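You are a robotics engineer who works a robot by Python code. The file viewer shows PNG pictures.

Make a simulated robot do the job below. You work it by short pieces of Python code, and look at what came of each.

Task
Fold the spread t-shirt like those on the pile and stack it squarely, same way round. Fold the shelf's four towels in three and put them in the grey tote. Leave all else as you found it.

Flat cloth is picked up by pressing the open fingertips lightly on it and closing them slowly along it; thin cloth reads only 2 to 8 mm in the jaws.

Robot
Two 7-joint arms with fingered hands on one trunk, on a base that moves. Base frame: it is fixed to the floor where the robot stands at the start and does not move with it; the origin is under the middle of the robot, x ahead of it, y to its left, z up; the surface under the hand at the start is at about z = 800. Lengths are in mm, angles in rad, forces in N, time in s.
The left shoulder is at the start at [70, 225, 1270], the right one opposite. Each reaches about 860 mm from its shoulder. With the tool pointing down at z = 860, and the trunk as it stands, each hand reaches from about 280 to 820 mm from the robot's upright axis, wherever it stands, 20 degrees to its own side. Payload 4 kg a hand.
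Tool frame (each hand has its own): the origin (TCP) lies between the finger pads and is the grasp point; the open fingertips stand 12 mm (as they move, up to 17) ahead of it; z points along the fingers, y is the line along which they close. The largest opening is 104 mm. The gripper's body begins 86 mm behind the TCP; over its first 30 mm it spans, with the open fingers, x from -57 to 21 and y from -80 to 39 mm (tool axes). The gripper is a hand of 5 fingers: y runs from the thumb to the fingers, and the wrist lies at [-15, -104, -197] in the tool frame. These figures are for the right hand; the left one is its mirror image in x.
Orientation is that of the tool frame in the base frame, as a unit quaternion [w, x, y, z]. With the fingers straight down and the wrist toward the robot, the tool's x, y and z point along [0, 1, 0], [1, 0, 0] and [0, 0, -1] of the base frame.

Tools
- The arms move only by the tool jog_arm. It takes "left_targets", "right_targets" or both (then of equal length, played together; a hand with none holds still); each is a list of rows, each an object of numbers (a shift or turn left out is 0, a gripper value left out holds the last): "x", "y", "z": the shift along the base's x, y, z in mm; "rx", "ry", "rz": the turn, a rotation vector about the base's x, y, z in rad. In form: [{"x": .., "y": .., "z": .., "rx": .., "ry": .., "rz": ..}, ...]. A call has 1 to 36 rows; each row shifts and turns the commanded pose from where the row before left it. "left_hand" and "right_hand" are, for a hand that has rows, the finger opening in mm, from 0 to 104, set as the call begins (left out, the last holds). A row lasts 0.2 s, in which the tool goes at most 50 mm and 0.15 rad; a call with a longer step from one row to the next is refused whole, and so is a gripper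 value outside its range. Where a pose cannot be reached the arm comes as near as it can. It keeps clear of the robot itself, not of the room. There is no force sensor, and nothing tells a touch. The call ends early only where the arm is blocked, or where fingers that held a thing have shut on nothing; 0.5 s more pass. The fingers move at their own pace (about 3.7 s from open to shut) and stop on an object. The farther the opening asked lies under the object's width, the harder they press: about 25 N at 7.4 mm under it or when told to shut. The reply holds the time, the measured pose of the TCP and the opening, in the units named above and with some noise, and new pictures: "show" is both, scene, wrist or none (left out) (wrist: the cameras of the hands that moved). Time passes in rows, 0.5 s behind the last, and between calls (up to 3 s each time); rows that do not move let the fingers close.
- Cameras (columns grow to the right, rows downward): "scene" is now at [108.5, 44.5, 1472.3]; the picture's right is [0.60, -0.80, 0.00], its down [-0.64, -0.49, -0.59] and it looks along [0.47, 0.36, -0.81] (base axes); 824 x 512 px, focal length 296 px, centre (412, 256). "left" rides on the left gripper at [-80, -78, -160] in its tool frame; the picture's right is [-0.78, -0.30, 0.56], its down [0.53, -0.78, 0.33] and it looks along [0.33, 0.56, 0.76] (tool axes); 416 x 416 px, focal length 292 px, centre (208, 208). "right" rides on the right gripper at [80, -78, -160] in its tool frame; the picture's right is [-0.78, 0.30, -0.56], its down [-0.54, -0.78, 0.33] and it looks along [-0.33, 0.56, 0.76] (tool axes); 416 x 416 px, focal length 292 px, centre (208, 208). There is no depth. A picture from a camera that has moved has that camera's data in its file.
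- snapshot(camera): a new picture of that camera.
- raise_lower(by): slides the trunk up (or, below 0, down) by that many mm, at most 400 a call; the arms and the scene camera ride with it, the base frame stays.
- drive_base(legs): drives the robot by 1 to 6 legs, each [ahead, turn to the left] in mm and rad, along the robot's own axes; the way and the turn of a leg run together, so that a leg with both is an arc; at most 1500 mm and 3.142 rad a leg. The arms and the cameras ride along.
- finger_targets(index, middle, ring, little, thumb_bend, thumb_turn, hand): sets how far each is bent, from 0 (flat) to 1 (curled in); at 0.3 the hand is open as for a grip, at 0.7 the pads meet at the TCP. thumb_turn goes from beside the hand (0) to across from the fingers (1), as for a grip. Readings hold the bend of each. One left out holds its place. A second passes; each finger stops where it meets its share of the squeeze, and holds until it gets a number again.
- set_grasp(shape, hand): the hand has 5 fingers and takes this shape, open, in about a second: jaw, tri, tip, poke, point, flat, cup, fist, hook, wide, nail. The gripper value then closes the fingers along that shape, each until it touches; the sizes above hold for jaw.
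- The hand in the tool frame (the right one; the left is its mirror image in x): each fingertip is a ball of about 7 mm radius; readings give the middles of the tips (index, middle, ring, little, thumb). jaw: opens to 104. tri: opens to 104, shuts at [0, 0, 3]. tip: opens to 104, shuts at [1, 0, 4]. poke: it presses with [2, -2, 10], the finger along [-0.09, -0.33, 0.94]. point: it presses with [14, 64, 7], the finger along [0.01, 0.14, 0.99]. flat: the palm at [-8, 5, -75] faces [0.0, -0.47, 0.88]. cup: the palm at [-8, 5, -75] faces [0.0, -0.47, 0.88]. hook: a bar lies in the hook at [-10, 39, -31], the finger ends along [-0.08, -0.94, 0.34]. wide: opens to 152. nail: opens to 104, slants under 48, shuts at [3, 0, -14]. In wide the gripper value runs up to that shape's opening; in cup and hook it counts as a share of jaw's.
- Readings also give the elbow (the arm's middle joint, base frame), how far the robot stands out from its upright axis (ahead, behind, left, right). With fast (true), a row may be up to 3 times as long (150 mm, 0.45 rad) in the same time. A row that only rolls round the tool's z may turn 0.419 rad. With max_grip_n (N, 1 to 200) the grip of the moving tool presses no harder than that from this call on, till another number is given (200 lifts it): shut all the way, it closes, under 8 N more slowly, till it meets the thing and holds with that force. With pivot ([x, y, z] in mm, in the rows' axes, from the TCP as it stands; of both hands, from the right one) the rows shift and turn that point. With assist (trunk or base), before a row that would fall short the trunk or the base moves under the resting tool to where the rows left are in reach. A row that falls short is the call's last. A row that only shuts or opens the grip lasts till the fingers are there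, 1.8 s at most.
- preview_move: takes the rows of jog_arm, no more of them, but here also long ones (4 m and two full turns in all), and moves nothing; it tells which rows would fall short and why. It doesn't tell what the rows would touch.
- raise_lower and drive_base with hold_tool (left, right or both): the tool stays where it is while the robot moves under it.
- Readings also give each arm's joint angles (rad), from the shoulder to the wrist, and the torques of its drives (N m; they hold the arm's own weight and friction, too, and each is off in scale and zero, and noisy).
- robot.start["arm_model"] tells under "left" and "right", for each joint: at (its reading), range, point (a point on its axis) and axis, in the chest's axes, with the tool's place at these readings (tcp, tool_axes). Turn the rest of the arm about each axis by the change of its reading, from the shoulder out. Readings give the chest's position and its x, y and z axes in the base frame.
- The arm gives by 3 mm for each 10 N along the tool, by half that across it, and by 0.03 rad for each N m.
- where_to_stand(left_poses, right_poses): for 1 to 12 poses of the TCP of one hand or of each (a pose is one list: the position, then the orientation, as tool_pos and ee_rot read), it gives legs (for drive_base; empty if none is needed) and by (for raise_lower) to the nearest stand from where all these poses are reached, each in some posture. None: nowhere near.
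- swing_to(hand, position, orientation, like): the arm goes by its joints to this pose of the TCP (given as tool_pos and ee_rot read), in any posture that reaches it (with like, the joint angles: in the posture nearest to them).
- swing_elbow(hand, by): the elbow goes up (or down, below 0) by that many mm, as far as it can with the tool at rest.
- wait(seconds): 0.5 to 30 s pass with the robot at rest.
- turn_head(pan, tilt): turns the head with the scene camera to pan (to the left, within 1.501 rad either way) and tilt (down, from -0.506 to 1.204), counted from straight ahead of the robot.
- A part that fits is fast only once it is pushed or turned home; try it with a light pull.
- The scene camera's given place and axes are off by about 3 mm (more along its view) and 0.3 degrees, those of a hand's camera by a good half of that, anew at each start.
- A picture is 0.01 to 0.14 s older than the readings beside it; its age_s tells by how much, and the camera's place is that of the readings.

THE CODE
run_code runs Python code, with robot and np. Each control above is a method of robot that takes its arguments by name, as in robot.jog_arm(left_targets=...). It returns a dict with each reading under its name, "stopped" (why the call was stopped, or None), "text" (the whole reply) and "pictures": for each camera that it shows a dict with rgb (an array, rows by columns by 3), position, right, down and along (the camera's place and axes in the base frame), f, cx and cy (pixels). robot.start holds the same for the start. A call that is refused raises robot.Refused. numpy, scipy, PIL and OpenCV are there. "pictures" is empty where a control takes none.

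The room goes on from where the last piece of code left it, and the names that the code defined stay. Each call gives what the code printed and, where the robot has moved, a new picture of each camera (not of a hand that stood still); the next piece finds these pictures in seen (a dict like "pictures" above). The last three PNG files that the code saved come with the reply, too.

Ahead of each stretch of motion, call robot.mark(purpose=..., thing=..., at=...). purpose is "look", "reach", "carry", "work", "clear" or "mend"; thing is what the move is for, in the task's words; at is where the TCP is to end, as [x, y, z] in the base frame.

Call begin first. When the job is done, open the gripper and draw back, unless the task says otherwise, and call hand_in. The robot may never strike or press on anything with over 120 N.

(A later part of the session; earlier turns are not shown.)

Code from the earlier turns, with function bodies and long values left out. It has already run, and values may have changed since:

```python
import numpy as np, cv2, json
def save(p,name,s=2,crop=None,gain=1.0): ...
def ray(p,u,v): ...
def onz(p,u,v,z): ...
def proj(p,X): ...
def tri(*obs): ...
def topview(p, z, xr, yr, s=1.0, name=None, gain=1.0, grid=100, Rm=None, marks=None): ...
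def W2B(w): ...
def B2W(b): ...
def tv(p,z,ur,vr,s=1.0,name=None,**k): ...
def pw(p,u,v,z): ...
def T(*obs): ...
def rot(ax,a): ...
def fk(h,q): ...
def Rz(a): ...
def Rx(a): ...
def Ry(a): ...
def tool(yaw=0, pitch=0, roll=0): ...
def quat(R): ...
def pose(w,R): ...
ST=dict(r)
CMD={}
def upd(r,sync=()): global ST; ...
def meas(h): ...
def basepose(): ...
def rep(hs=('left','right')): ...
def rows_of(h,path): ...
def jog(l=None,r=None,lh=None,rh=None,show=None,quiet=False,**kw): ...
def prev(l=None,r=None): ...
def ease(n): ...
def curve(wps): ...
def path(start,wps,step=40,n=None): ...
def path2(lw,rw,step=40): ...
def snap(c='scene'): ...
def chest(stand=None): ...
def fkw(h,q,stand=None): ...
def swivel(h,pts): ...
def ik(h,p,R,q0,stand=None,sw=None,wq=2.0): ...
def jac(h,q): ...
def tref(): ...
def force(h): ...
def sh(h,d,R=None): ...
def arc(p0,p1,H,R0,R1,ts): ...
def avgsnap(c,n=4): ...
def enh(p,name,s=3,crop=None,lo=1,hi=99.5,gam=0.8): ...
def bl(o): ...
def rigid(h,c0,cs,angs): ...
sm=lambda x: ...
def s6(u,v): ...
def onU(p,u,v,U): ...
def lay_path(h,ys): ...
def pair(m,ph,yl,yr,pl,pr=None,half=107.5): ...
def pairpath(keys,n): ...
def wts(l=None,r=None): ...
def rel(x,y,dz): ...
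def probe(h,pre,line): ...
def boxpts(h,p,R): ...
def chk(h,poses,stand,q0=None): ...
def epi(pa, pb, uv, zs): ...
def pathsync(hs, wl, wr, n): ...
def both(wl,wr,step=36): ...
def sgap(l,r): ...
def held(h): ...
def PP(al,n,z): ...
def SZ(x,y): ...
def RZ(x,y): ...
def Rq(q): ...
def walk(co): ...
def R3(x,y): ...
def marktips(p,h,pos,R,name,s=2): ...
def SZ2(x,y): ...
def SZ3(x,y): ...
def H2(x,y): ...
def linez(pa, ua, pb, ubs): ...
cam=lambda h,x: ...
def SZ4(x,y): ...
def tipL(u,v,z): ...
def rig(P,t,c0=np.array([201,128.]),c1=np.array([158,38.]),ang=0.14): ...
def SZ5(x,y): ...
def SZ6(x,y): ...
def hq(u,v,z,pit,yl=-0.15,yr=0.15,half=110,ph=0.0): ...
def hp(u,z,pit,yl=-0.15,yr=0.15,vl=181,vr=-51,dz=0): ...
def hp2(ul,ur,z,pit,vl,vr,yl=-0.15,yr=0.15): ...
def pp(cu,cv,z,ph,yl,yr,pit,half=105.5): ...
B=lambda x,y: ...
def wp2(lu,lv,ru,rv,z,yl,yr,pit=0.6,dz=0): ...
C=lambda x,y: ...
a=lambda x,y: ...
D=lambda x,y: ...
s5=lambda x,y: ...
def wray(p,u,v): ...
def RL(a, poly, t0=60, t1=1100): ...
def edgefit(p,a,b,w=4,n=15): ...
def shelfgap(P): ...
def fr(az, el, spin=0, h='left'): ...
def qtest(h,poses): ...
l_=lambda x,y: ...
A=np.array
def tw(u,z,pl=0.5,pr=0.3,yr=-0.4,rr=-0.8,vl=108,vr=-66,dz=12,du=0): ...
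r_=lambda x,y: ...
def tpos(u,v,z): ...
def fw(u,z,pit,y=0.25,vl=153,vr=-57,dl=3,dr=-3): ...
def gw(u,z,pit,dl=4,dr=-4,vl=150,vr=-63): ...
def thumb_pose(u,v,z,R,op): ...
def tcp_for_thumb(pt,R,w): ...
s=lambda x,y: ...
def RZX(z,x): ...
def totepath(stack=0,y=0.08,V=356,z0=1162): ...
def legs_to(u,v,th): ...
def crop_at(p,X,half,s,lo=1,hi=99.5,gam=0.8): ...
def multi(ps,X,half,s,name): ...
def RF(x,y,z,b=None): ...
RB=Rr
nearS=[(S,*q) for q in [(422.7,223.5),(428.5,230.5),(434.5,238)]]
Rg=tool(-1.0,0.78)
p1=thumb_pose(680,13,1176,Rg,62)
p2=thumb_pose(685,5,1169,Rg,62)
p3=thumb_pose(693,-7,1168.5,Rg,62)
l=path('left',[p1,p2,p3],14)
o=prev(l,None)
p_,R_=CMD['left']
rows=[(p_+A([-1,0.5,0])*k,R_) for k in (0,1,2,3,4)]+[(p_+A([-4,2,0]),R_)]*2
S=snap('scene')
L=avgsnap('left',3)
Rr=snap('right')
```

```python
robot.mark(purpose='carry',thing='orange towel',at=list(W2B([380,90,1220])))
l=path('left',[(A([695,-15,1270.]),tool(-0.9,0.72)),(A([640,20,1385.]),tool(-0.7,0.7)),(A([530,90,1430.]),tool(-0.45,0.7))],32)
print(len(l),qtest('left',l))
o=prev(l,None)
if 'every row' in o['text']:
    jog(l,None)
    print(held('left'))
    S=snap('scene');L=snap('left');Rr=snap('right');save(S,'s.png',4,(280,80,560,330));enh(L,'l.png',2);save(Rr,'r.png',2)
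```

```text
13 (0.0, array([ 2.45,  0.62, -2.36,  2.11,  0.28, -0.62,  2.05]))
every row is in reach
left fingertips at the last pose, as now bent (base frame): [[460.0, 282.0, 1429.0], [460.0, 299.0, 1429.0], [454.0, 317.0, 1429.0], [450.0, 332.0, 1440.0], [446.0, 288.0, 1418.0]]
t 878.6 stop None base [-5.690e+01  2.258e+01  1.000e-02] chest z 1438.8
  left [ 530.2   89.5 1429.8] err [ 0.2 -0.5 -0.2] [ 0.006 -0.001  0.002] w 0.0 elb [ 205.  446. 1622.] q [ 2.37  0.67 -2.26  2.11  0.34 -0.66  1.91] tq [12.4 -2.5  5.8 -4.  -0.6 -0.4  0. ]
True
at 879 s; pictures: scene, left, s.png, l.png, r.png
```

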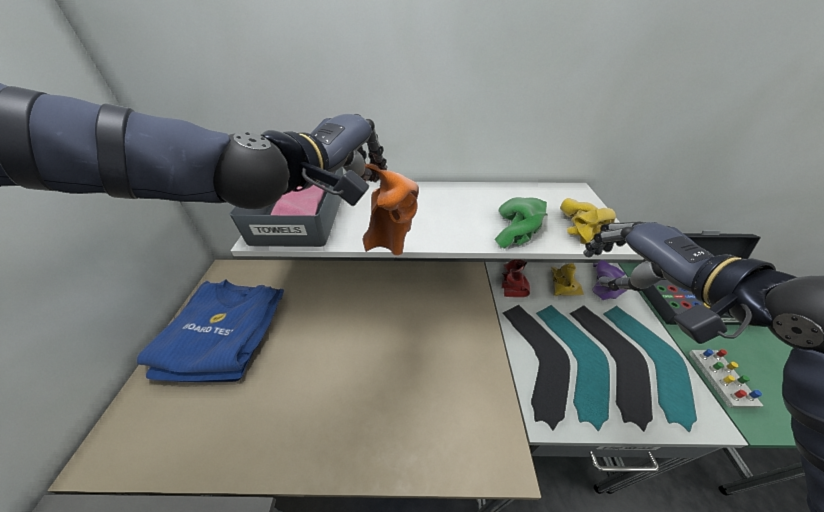

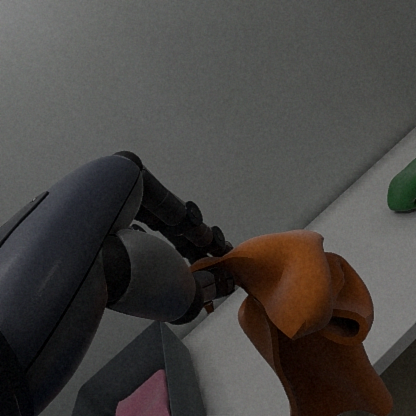

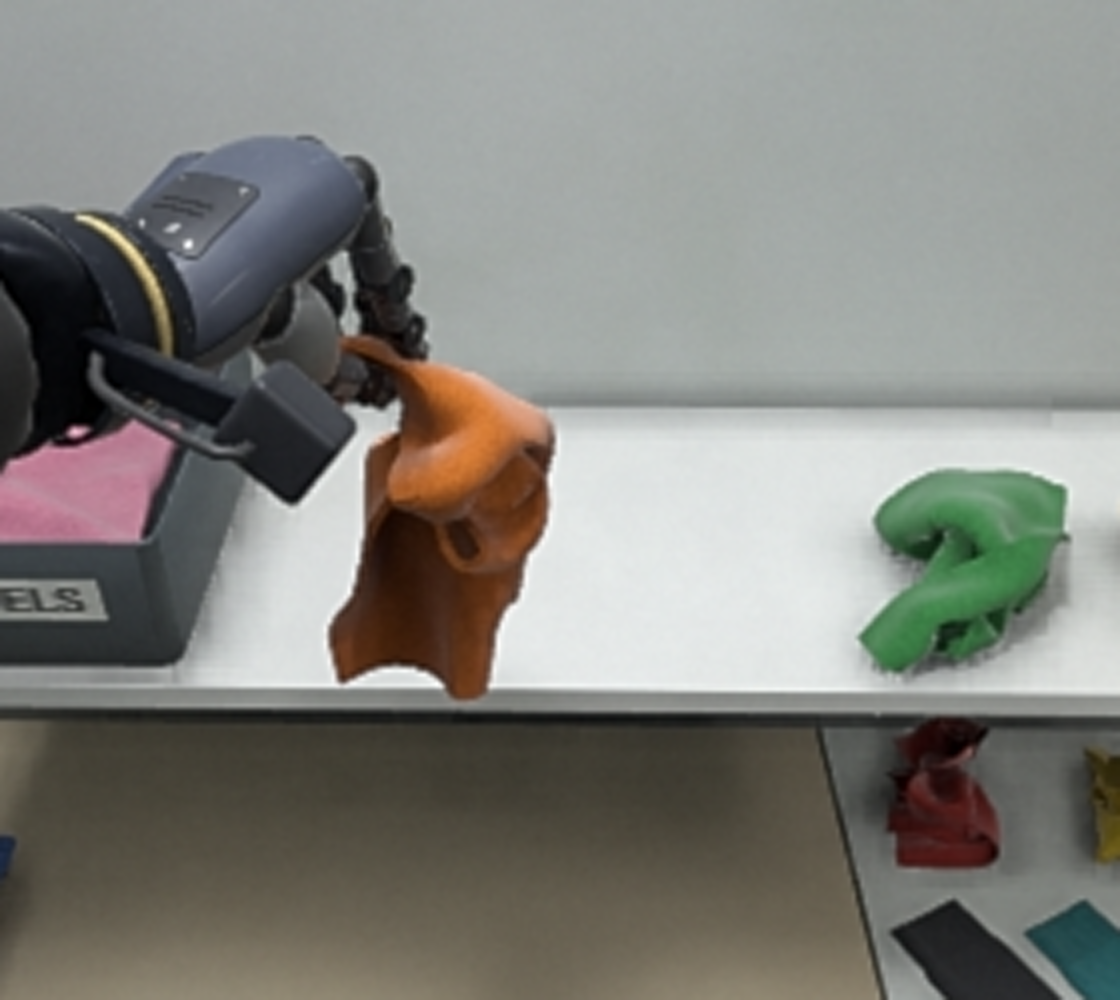

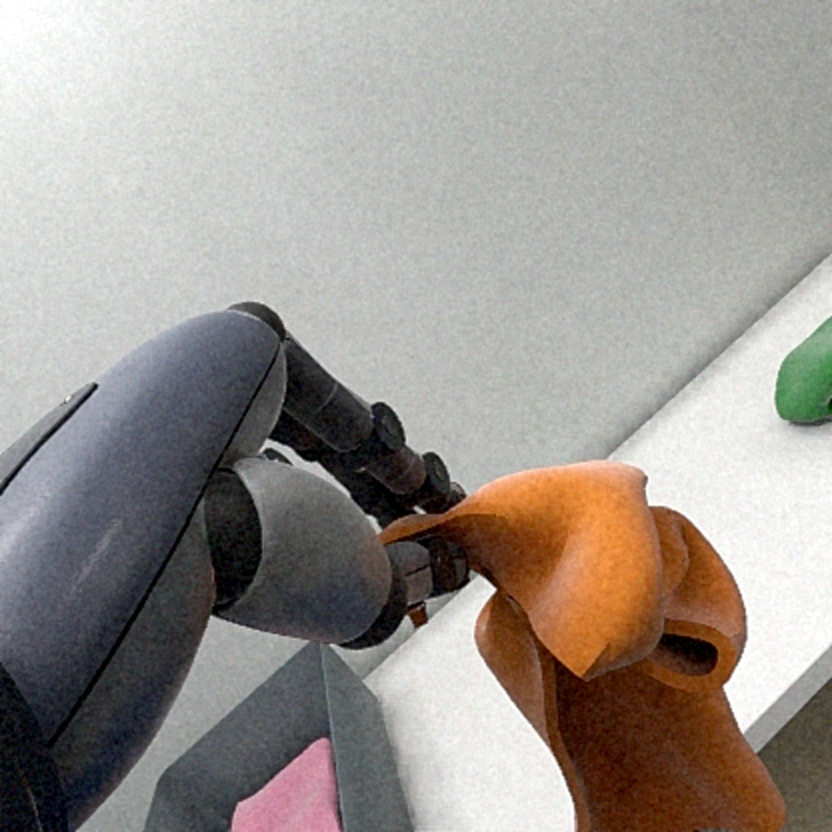

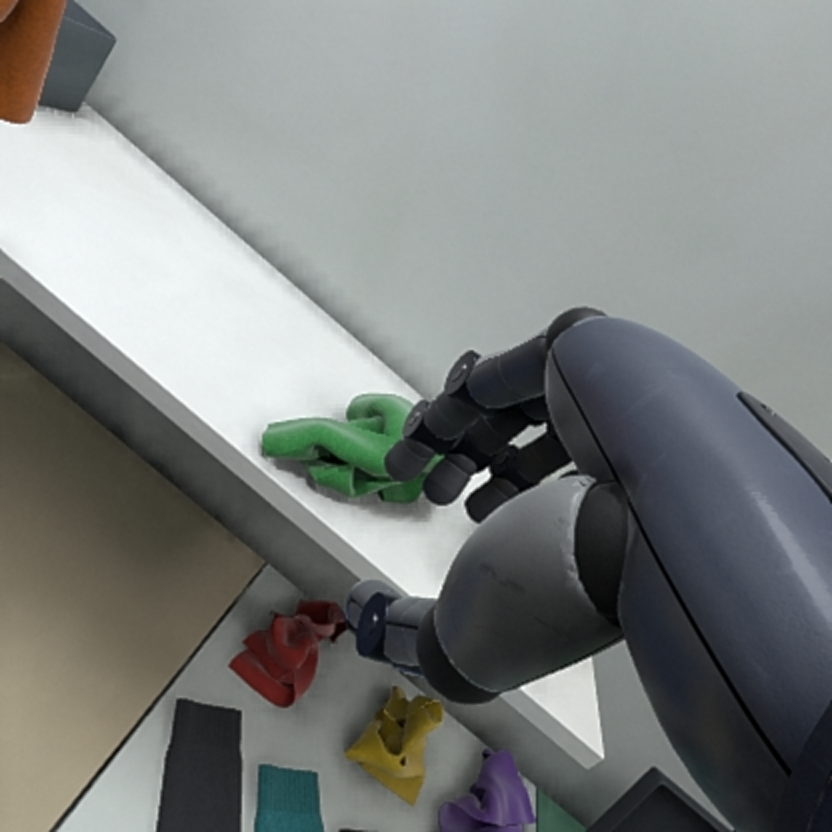

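```python
o=robot.drive_base(legs=[[-150.0,0.0]]);upd(o,('left','right'))
o=robot.raise_lower(by=-200);upd(o,('left','right'));rep()
S=avgsnap('scene',2);L=avgsnap('left',2);Rr=snap('right');save(S,'s.png',5,(300,100,500,330));enh(L,'l.png',2)
```

```text
t 884.6 stop None base [-2.0697e+02  2.2360e+01  1.0000e-02] chest z 1239.2
  left [ 379.1   86.3 1230.6] err [0. 0. 0.] [0. 0. 0.] w 0.0 elb [  56.  443. 1421.] q [ 2.37  0.67 -2.26  2.11  0.35 -0.65  1.9 ] tq [11.8 -1.7  6.  -4.1 -0.8 -0.4  0. ]
  right [ 268.4 -273.3 1120.8] err [0. 0. 0.] [0. 0. 0.] w 35.7 elb [-102. -435. 1008.] q [ 0.05  0.77  0.39  2.41  0.96 -1.24  0.16] tq [ 5.1  7.1  4.8  1.8 -0.3  1.3 -0.1]
at 886 s; pictures: scene, right, left, s.png, l.png
```

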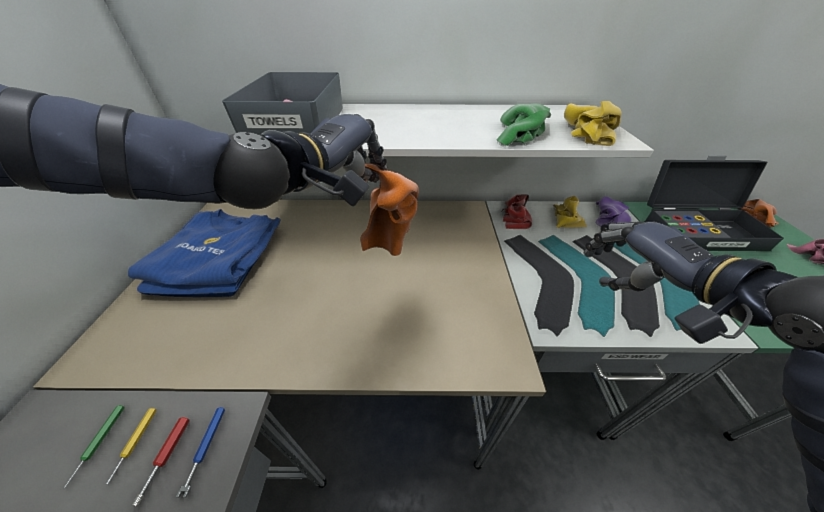

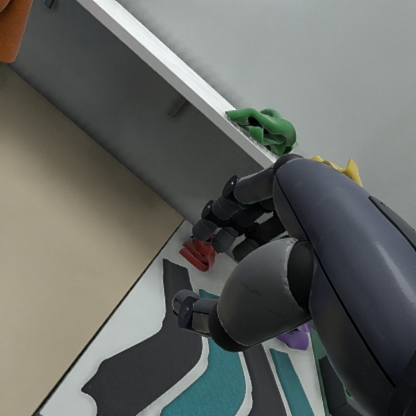

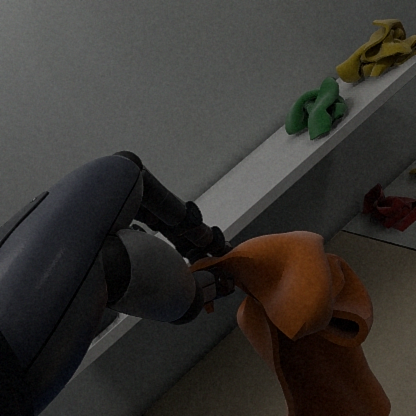

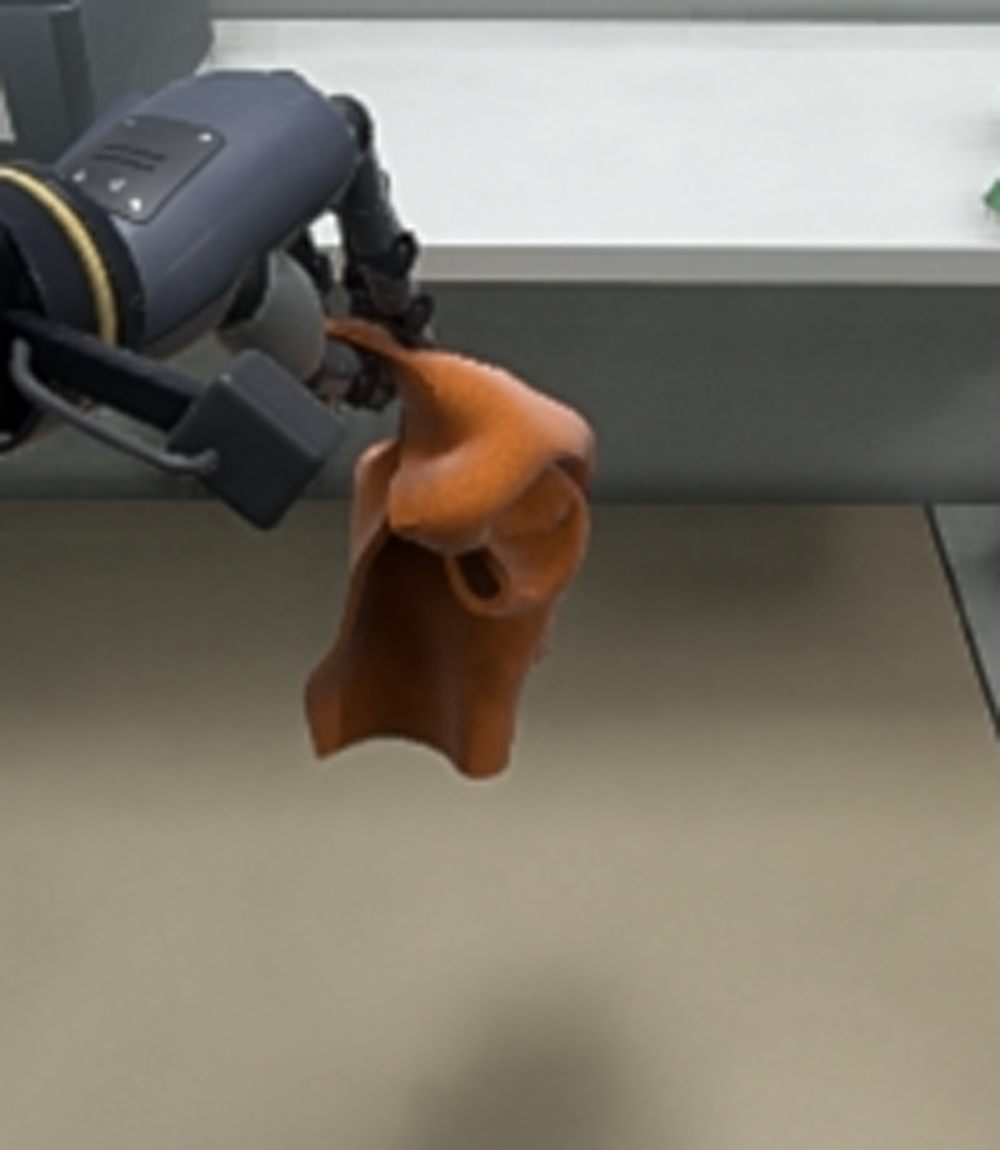

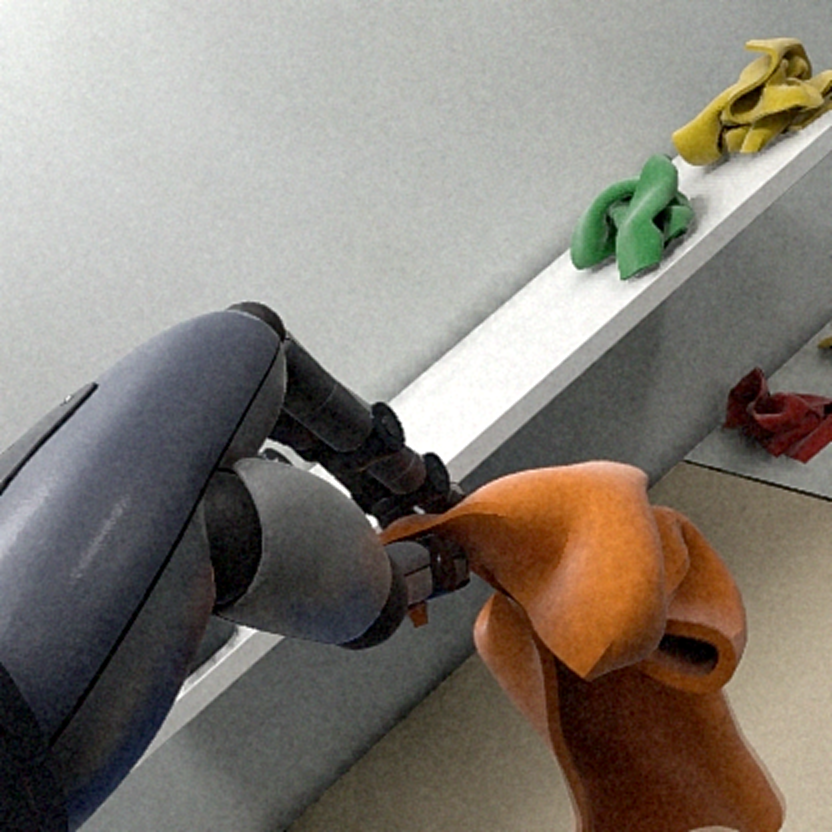

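```python
robot.mark(purpose='reach',thing='orange towel',at=list(W2B([370,-110,1100])))
tgt=(A([400,-120,1110.]),tool(0.9,1.1,-0.3))
def viewpt(h,pose,X):
    c=cam(h,pose);s=1 if h=='right' else -1
    d=pose[1].T@(A(X,float)-c)
    r_=A([-0.78,0.30*s,-0.56*s]);dn=A([-0.54*s,-0.78,0.33]);al=A([-0.33*s,0.56,0.76])
    return (208+292*(d@r_)/(d@al)).round(),(208+292*(d@dn)/(d@al)).round(),(d@al).round()
for R_ in [tool(0.9,1.1,-0.3),tool(1.1,1.1,0),tool(1.2,0.9,-0.3),tool(1.3,1.1,-0.2)]:
    t_=(A([400,-110,1120.]),R_);print([viewpt('right',t_,X) for X in ([380,86,1230],[400,50,1180],[390,60,1050])],cam('right',t_).round(),qtest('right',path('right',[t_],42)))
```

```text
[(np.float64(52.0), np.float64(86.0), np.float64(279.0)), (np.float64(78.0), np.float64(148.0), np.float64(276.0)), (np.float64(20.0), np.float64(280.0), np.float64(265.0))] [ 230. -202. 1147.] (0.0, array([ 0.39,  0.3 ,  0.03,  1.77,  1.56, -0.85, -0.62]))
[(np.float64(128.0), np.float64(96.0), np.float64(328.0)), (np.float64(132.0), np.float64(148.0), np.float64(310.0)), (np.float64(46.0), np.float64(247.0), np.float64(289.0))] [ 248. -232. 1123.] (0.0, array([ 0.51,  0.3 ,  0.04,  1.59,  1.78, -1.11, -1.06]))
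[(np.float64(121.0), np.float64(85.0), np.float64(316.0)), (np.float64(137.0), np.float64(141.0), np.float64(307.0)), (np.float64(91.0), np.float64(250.0), np.float64(325.0))] [ 276. -248. 1180.] (0.0, array([ 0.66,  0.36, -0.03,  1.46,  1.71, -1.28, -0.68]))
[(np.float64(129.0), np.float64(120.0), np.float64(347.0)), (np.float64(140.0), np.float64(167.0), np.float64(325.0)), (np.float64(83.0), np.float64(274.0), np.float64(316.0))] [ 277. -261. 1139.] (0.0, array([ 0.63,  0.29,  0.05,  1.37,  1.87, -1.31, -0.94]))
at 886 s; pictures: none, as the robot has not moved
```

```python
r=path('right',[(A([400,-110,1130.]),tool(1.15,1.0,-0.3))],42)
o=prev(None,r)
if 'every row' in o['text']:
    jog(None,r)
    Rr=avgsnap('right',3);enh(Rr,'r.png',4,(20,50,250,300),gam=0.7)
```

```text
every row is in reach
right fingertips at the last pose, as now bent (base frame): [[412.0, 71.0, 1148.0], [428.0, 70.0, 1144.0], [445.0, 67.0, 1140.0], [460.0, 58.0, 1145.0], [405.0, 44.0, 1107.0]]
t 889.3 stop None base [-2.0697e+02  2.2360e+01  1.0000e-02] chest z 1238.9
  right [ 401.4 -109.9 1128.8] err [ 1.4  0.1 -1.2] [ 0.003  0.002 -0.001] w 35.7 elb [  54. -321.  996.] q [ 0.6   0.38 -0.03  1.53  1.77 -1.13 -0.69] tq [11.   3.6  3.8  4.4  0.5  0.8 -0. ]
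at 890 s; pictures: scene, right, r.png
```

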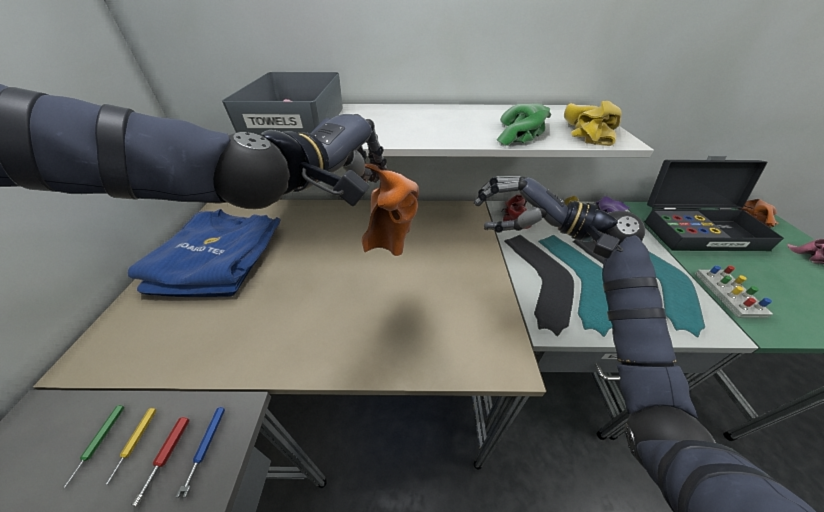

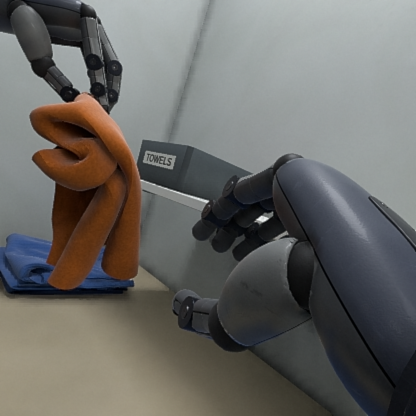

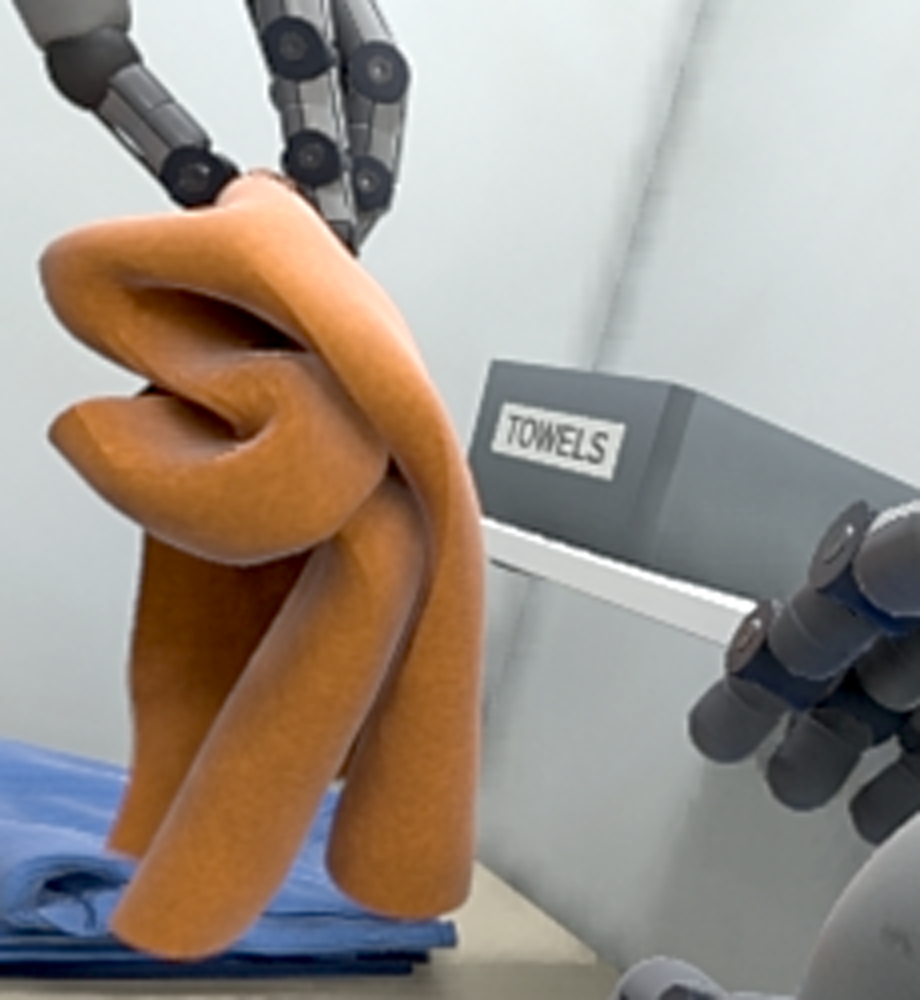

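```python
robot.mark(purpose='work',thing='orange towel',at=list(W2B([380,86,1230])))
p_,R_=meas('left');CMD['left']=(p_,R_)
rows=[(p_+A([0,0,dz_]),R_) for dz_ in (45,-95,45,-95,0,0)]
a={'left_targets':rows_of('left',rows),'fast':True}
try:
    o=robot.preview_move(left_targets=rows_of('left',rows));print(o['text'][:200])
    if 'every row' in o['text']:
        jog(rows,None,fast=True)
        print(held('left'))
        S=snap('scene');L=snap('left');Rr=snap('right');save(S,'s.png',4,(280,100,540,380));enh(L,'l.png',2);enh(Rr,'r.png',2,gam=0.7)
except robot.Refused as ex: print(ex)
```

```text
every row is in reach
left fingertips at the last pose, as now bent (base frame): [[322.0, 220.0, 1229.0], [322.0, 237.0, 1229.0], [316.0, 255.0, 1229.0], [311.0, 270.0, 1240.0], [308.0, 228.0, 1218.0
t 893.1 stop None base [-2.0697e+02  2.2360e+01  1.0000e-02] chest z 1238.3
  left [ 377.6   85.4 1230.8] err [-2.1 -1.1  1.1] [0. 0. 0.] w 0.0 elb [  61.  454. 1402.] q [ 2.29  0.72 -2.16  2.11  0.41 -0.69  1.79] tq [12.8 -2.5  6.4 -3.1 -0.7 -0.3  0. ]
True
at 894 s; pictures: scene, s.png, l.png, r.png
```

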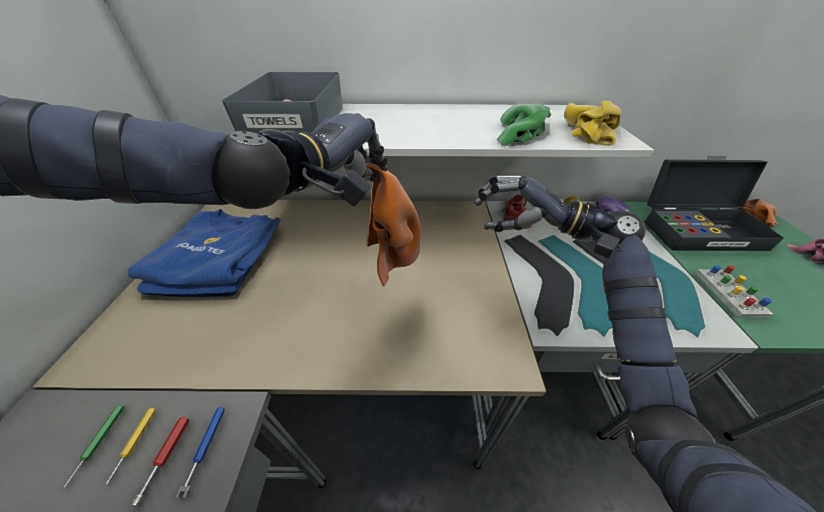

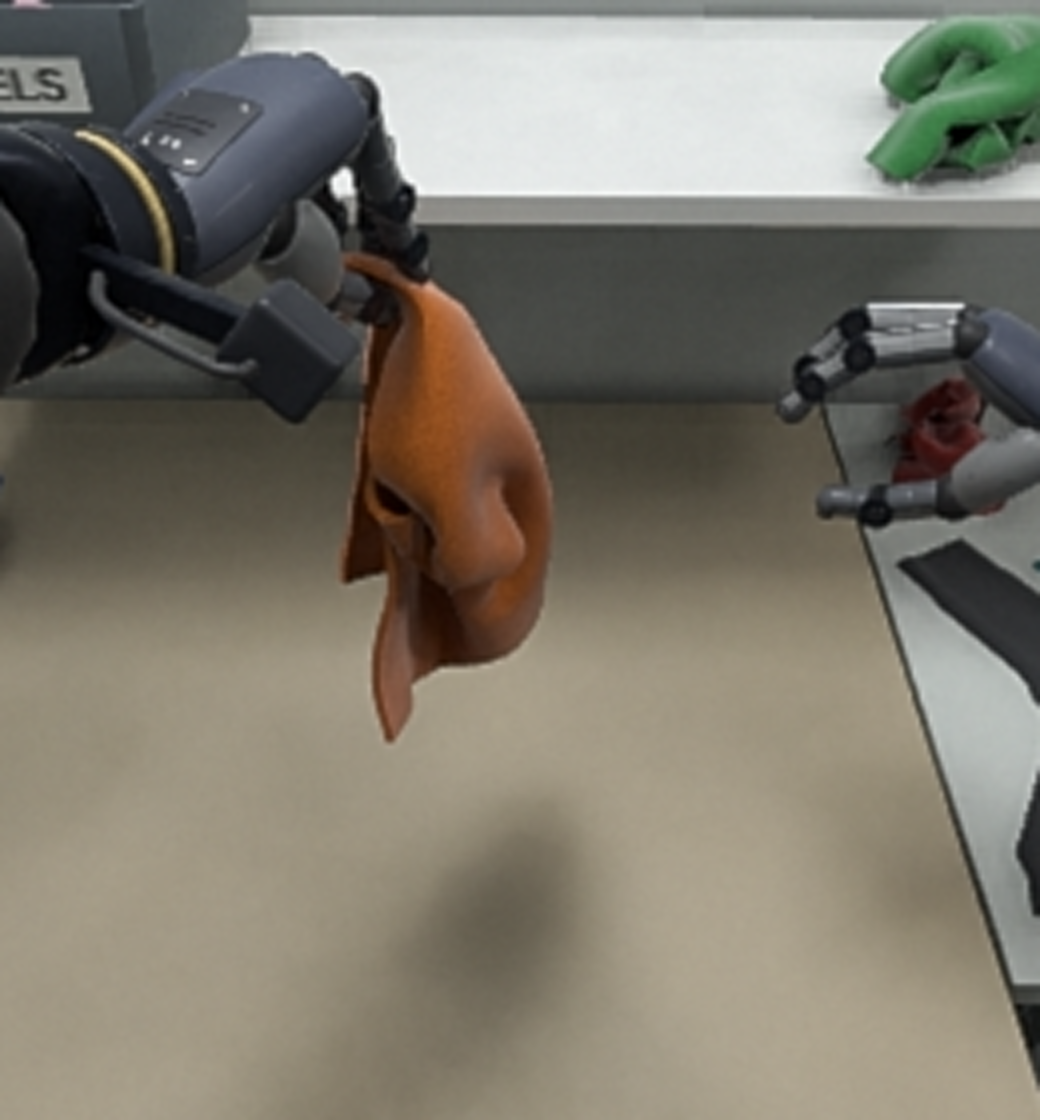

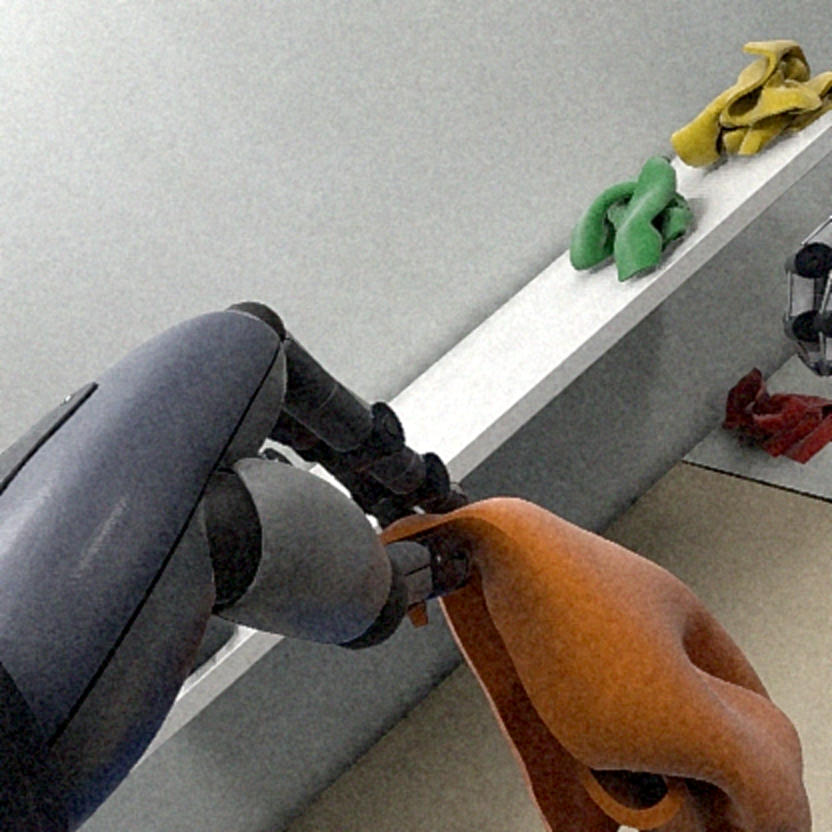

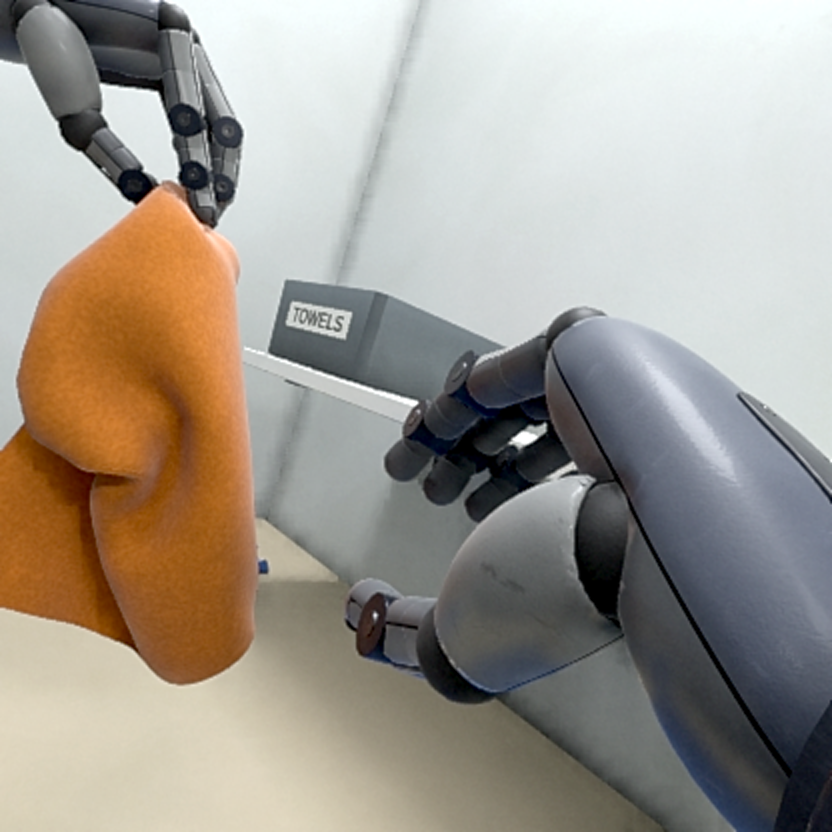

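```python
o=robot.wait(seconds=1);upd(o)
S=snap('scene');L=snap('left');Rr=snap('right');save(S,'s.png',4,(280,100,540,380));enh(L,'l.png',2);enh(Rr,'r.png',2,gam=0.7)
```

```text
at 898 s; pictures: scene, s.png, l.png, r.png
```

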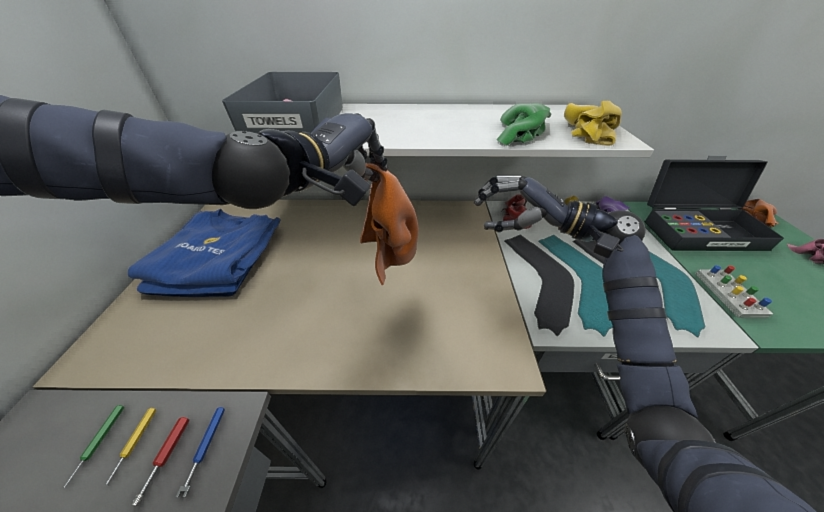

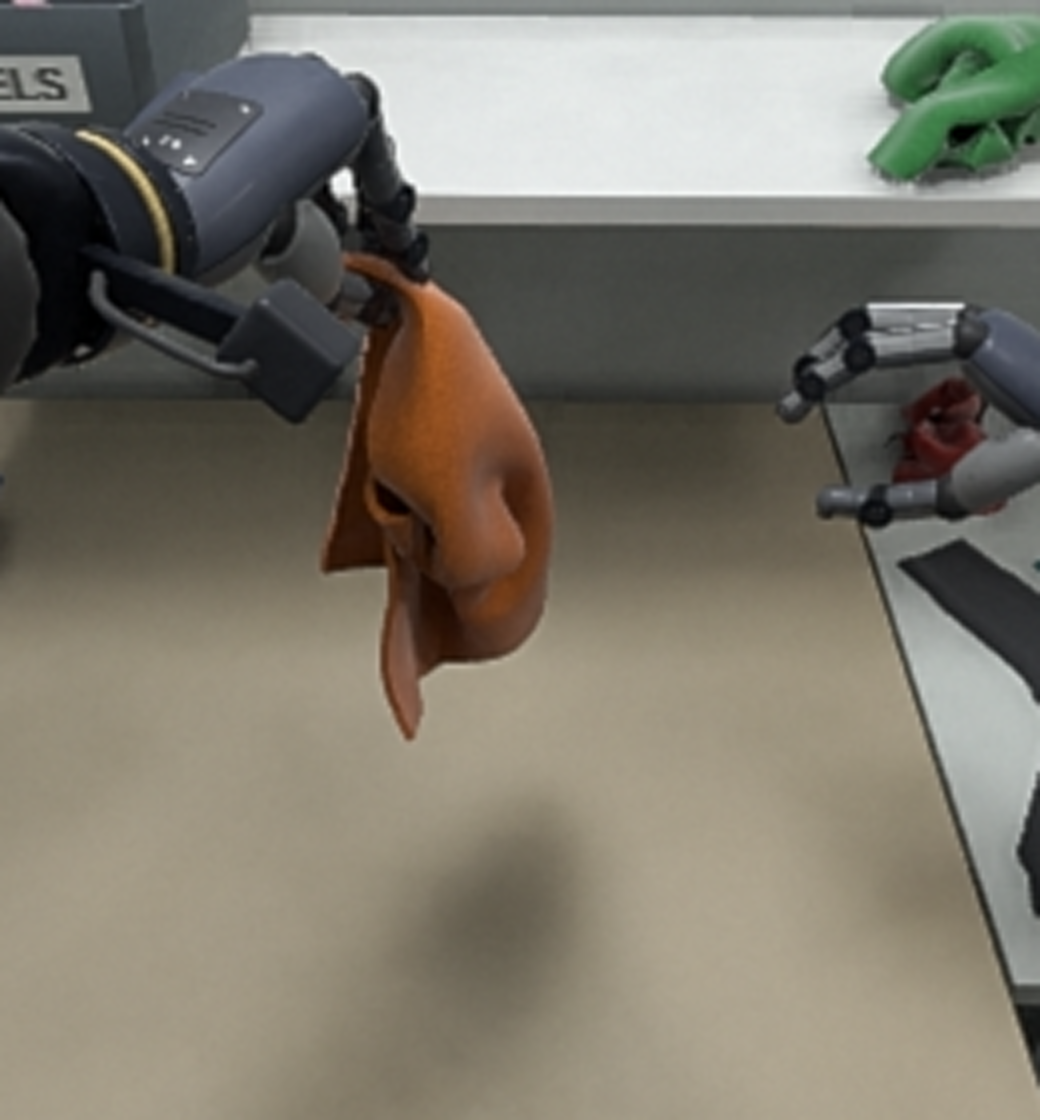

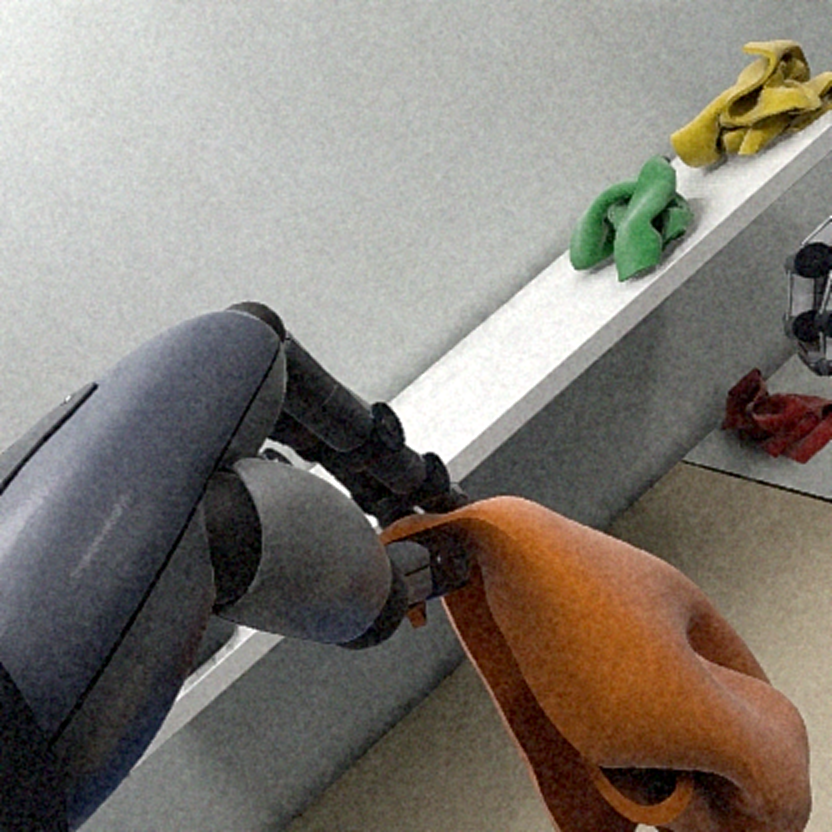

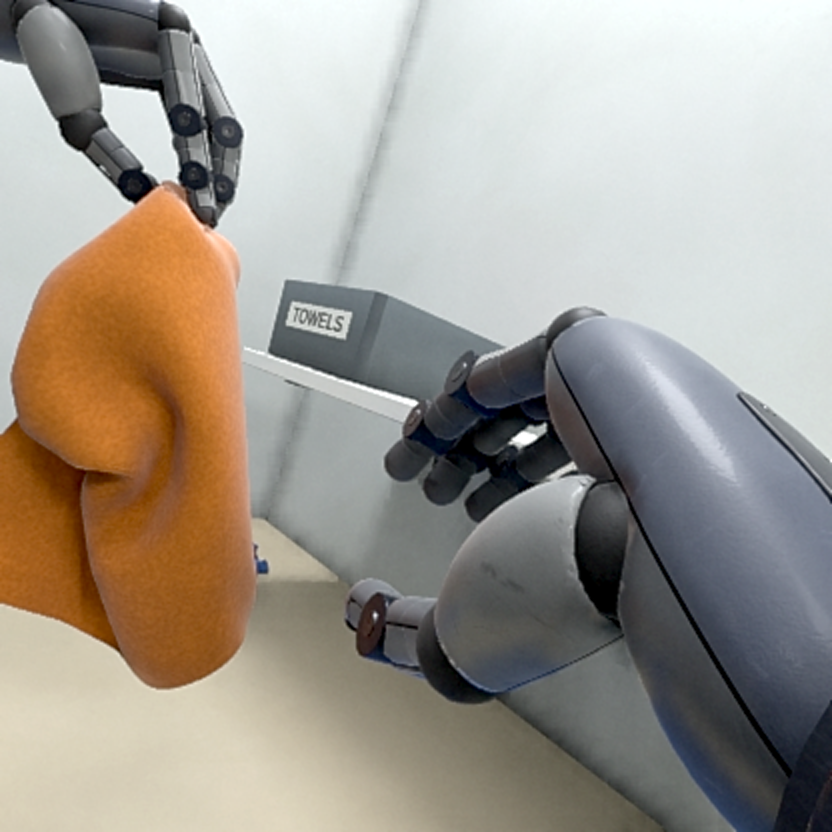

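```python
p_,R_=CMD['left']
rows=[(p_+A([0,0,dz_]),R_) for dz_ in (70,-78,70,-78,70,-78,0,0)]
o=robot.preview_move(left_targets=rows_of('left',rows));print(o['text'][:30])
if 'every row' in o['text']:
    jog(rows,None,fast=True)
    print(held('left'))
    o=robot.wait(seconds=2);upd(o)
    S=snap('scene');L=snap('left');Rr=snap('right');save(S,'s.png',4,(280,100,540,380));enh(L,'l.png',2);enh(Rr,'r.png',2,gam=0.7)
```

```text
every row is in reach
left fin
t 901.5 stop None base [-2.0697e+02  2.2360e+01  1.0000e-02] chest z 1238.8
  left [ 376.9   85.8 1231.1] err [-2.8 -0.7  1.4] [-0.001  0.002 -0.   ] w 0.0 elb [  61.  454. 1403.] q [ 2.3   0.72 -2.16  2.12  0.41 -0.69  1.79] tq [12.9 -1.8  6.6 -3.2 -0.8 -0.2  0. ]
True
at 904 s; pictures: scene, s.png, l.png, r.png
```

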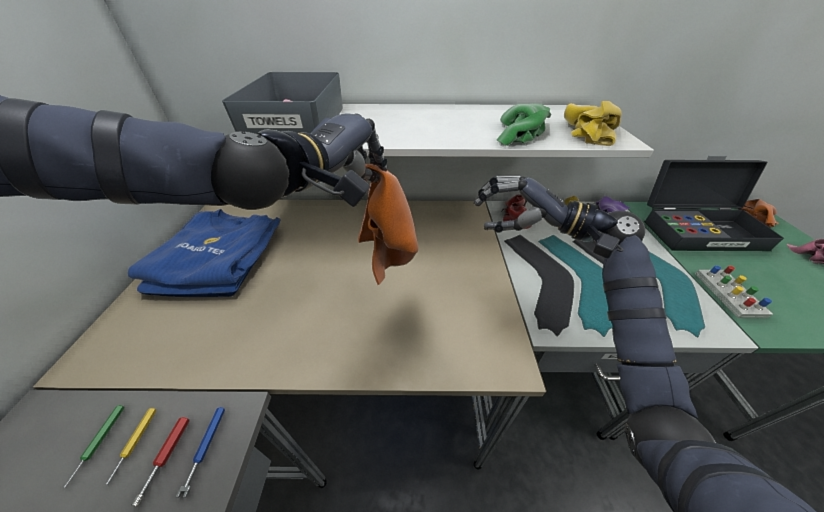

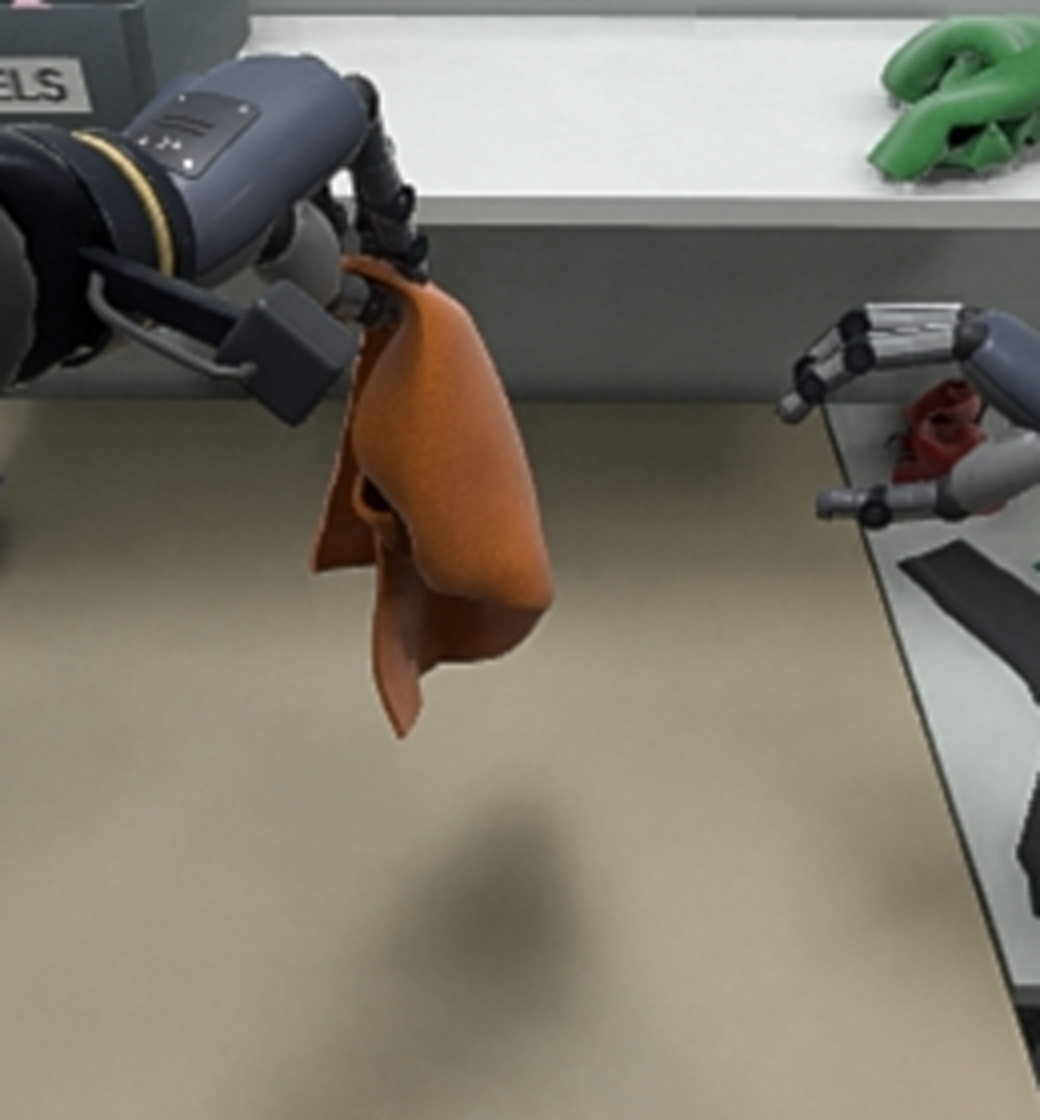

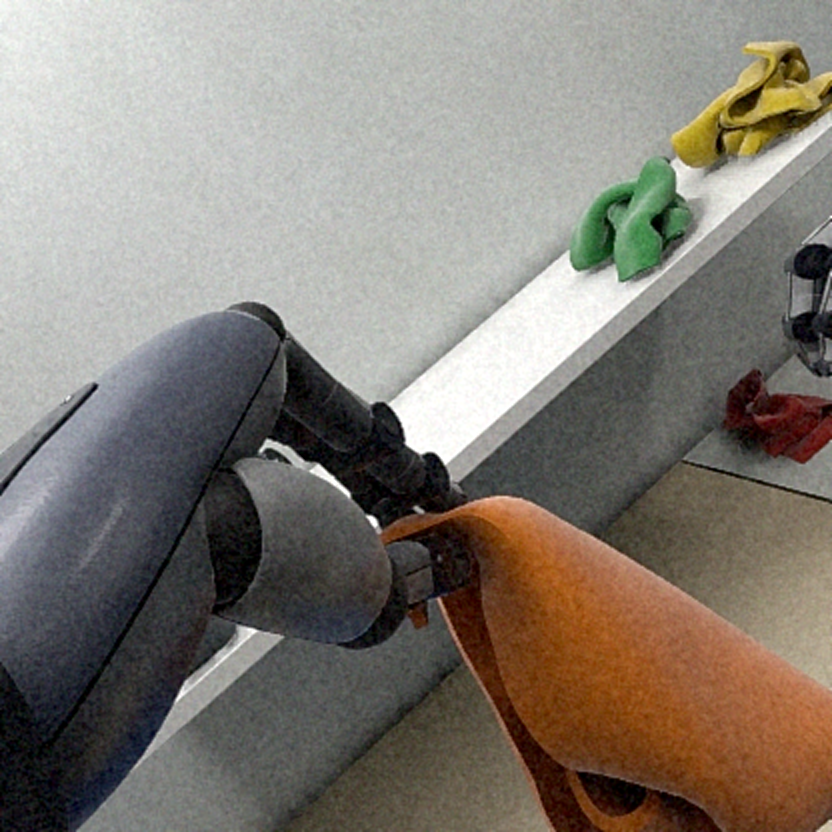

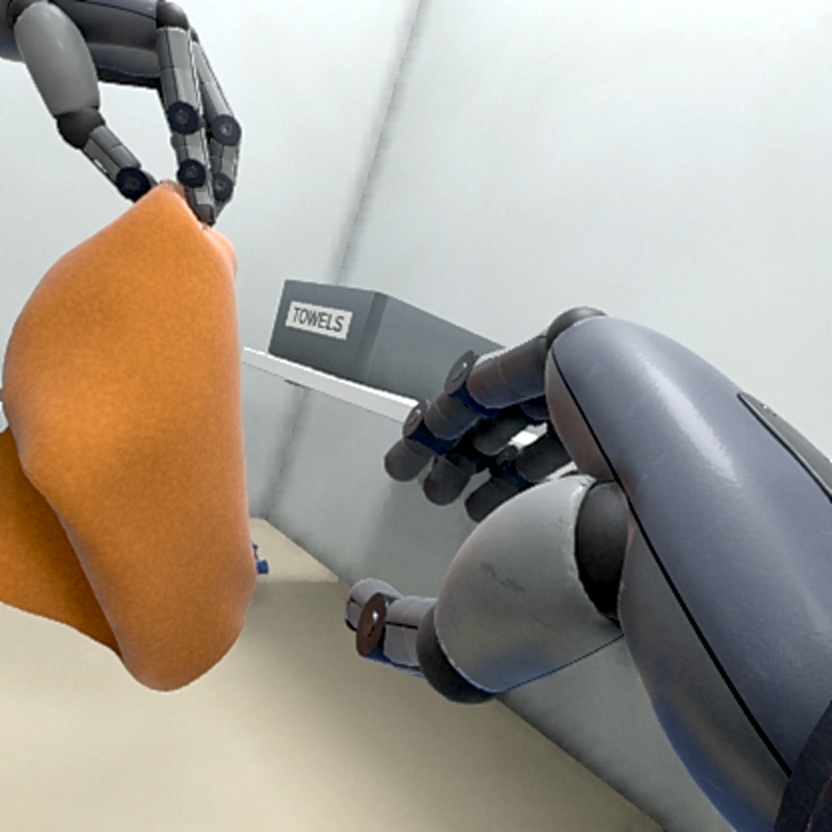

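```python
print({k:v for k,v in ST.items() if 'allow' in k})
o_,d=wray(S,358.5,243)
for t in np.arange(540,680,20): X=o_+d*t;print(t,X.round(),round(np.linalg.norm(X-meas('left')[0])))
for yw,pt,P in [(-2.5,0.0,[300,130,1170]),(-2.8,-0.1,[290,130,1160]),(-3.0,-0.2,[290,130,1150])]:
    l=path('left',[(A([345,110,1200.]),tool(-1.3,0.45)),(A([310,125,1180.]),tool(-2.0,0.15)),(A(P,float),tool(yw,pt))],42)
    print(yw,len(l),qtest('left',l));prev(l,None)
```

```text
{}
540 [ 330.  123. 1111.] 134
560 [ 345.  126. 1099.] 142
580 [ 360.  130. 1086.] 153
600 [ 375.  134. 1073.] 165
620 [ 390.  137. 1060.] 179
640 [ 405.  141. 1048.] 194
660 [ 420.  145. 1035.] 209
-2.5 18 (0.0, array([ 2.23,  0.27, -2.41,  1.2 , -0.14,  1.61,  1.12]))
every row is in reach
left fingertips at the last pose, as now bent (base frame): [[217.0, 236.0, 1165.0], [232.0, 228.0, 1166.0], [250.0, 223.0, 1170.0], [262.0, 214.0, 1182.0], [232.0, 248.0, 1166.0]]
-2.8 20 (0.0, array([ 2.25,  0.23, -2.38,  1.27, -0.28,  1.63,  0.92]))
every row is in reach
left fingertips at the last pose, as now bent (base frame): [[208.0, 235.0, 1155.0], [220.0, 223.0, 1156.0], [236.0, 213.0, 1160.0], [244.0, 199.0, 1172.0], [226.0, 241.0, 1158.0]]
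-3.0 22 (0.0, array([ 2.28,  0.22, -2.37,  1.35, -0.39,  1.58,  0.79]))
every row is in reach
left fingertips at the last pose, as now bent (base frame): [[209.0, 236.0, 1144.0], [219.0, 222.0, 1145.0], [231.0, 209.0, 1150.0], [235.0, 194.0, 1162.0], [228.0, 239.0, 1149.0]]
at 906 s; pictures: scene
```

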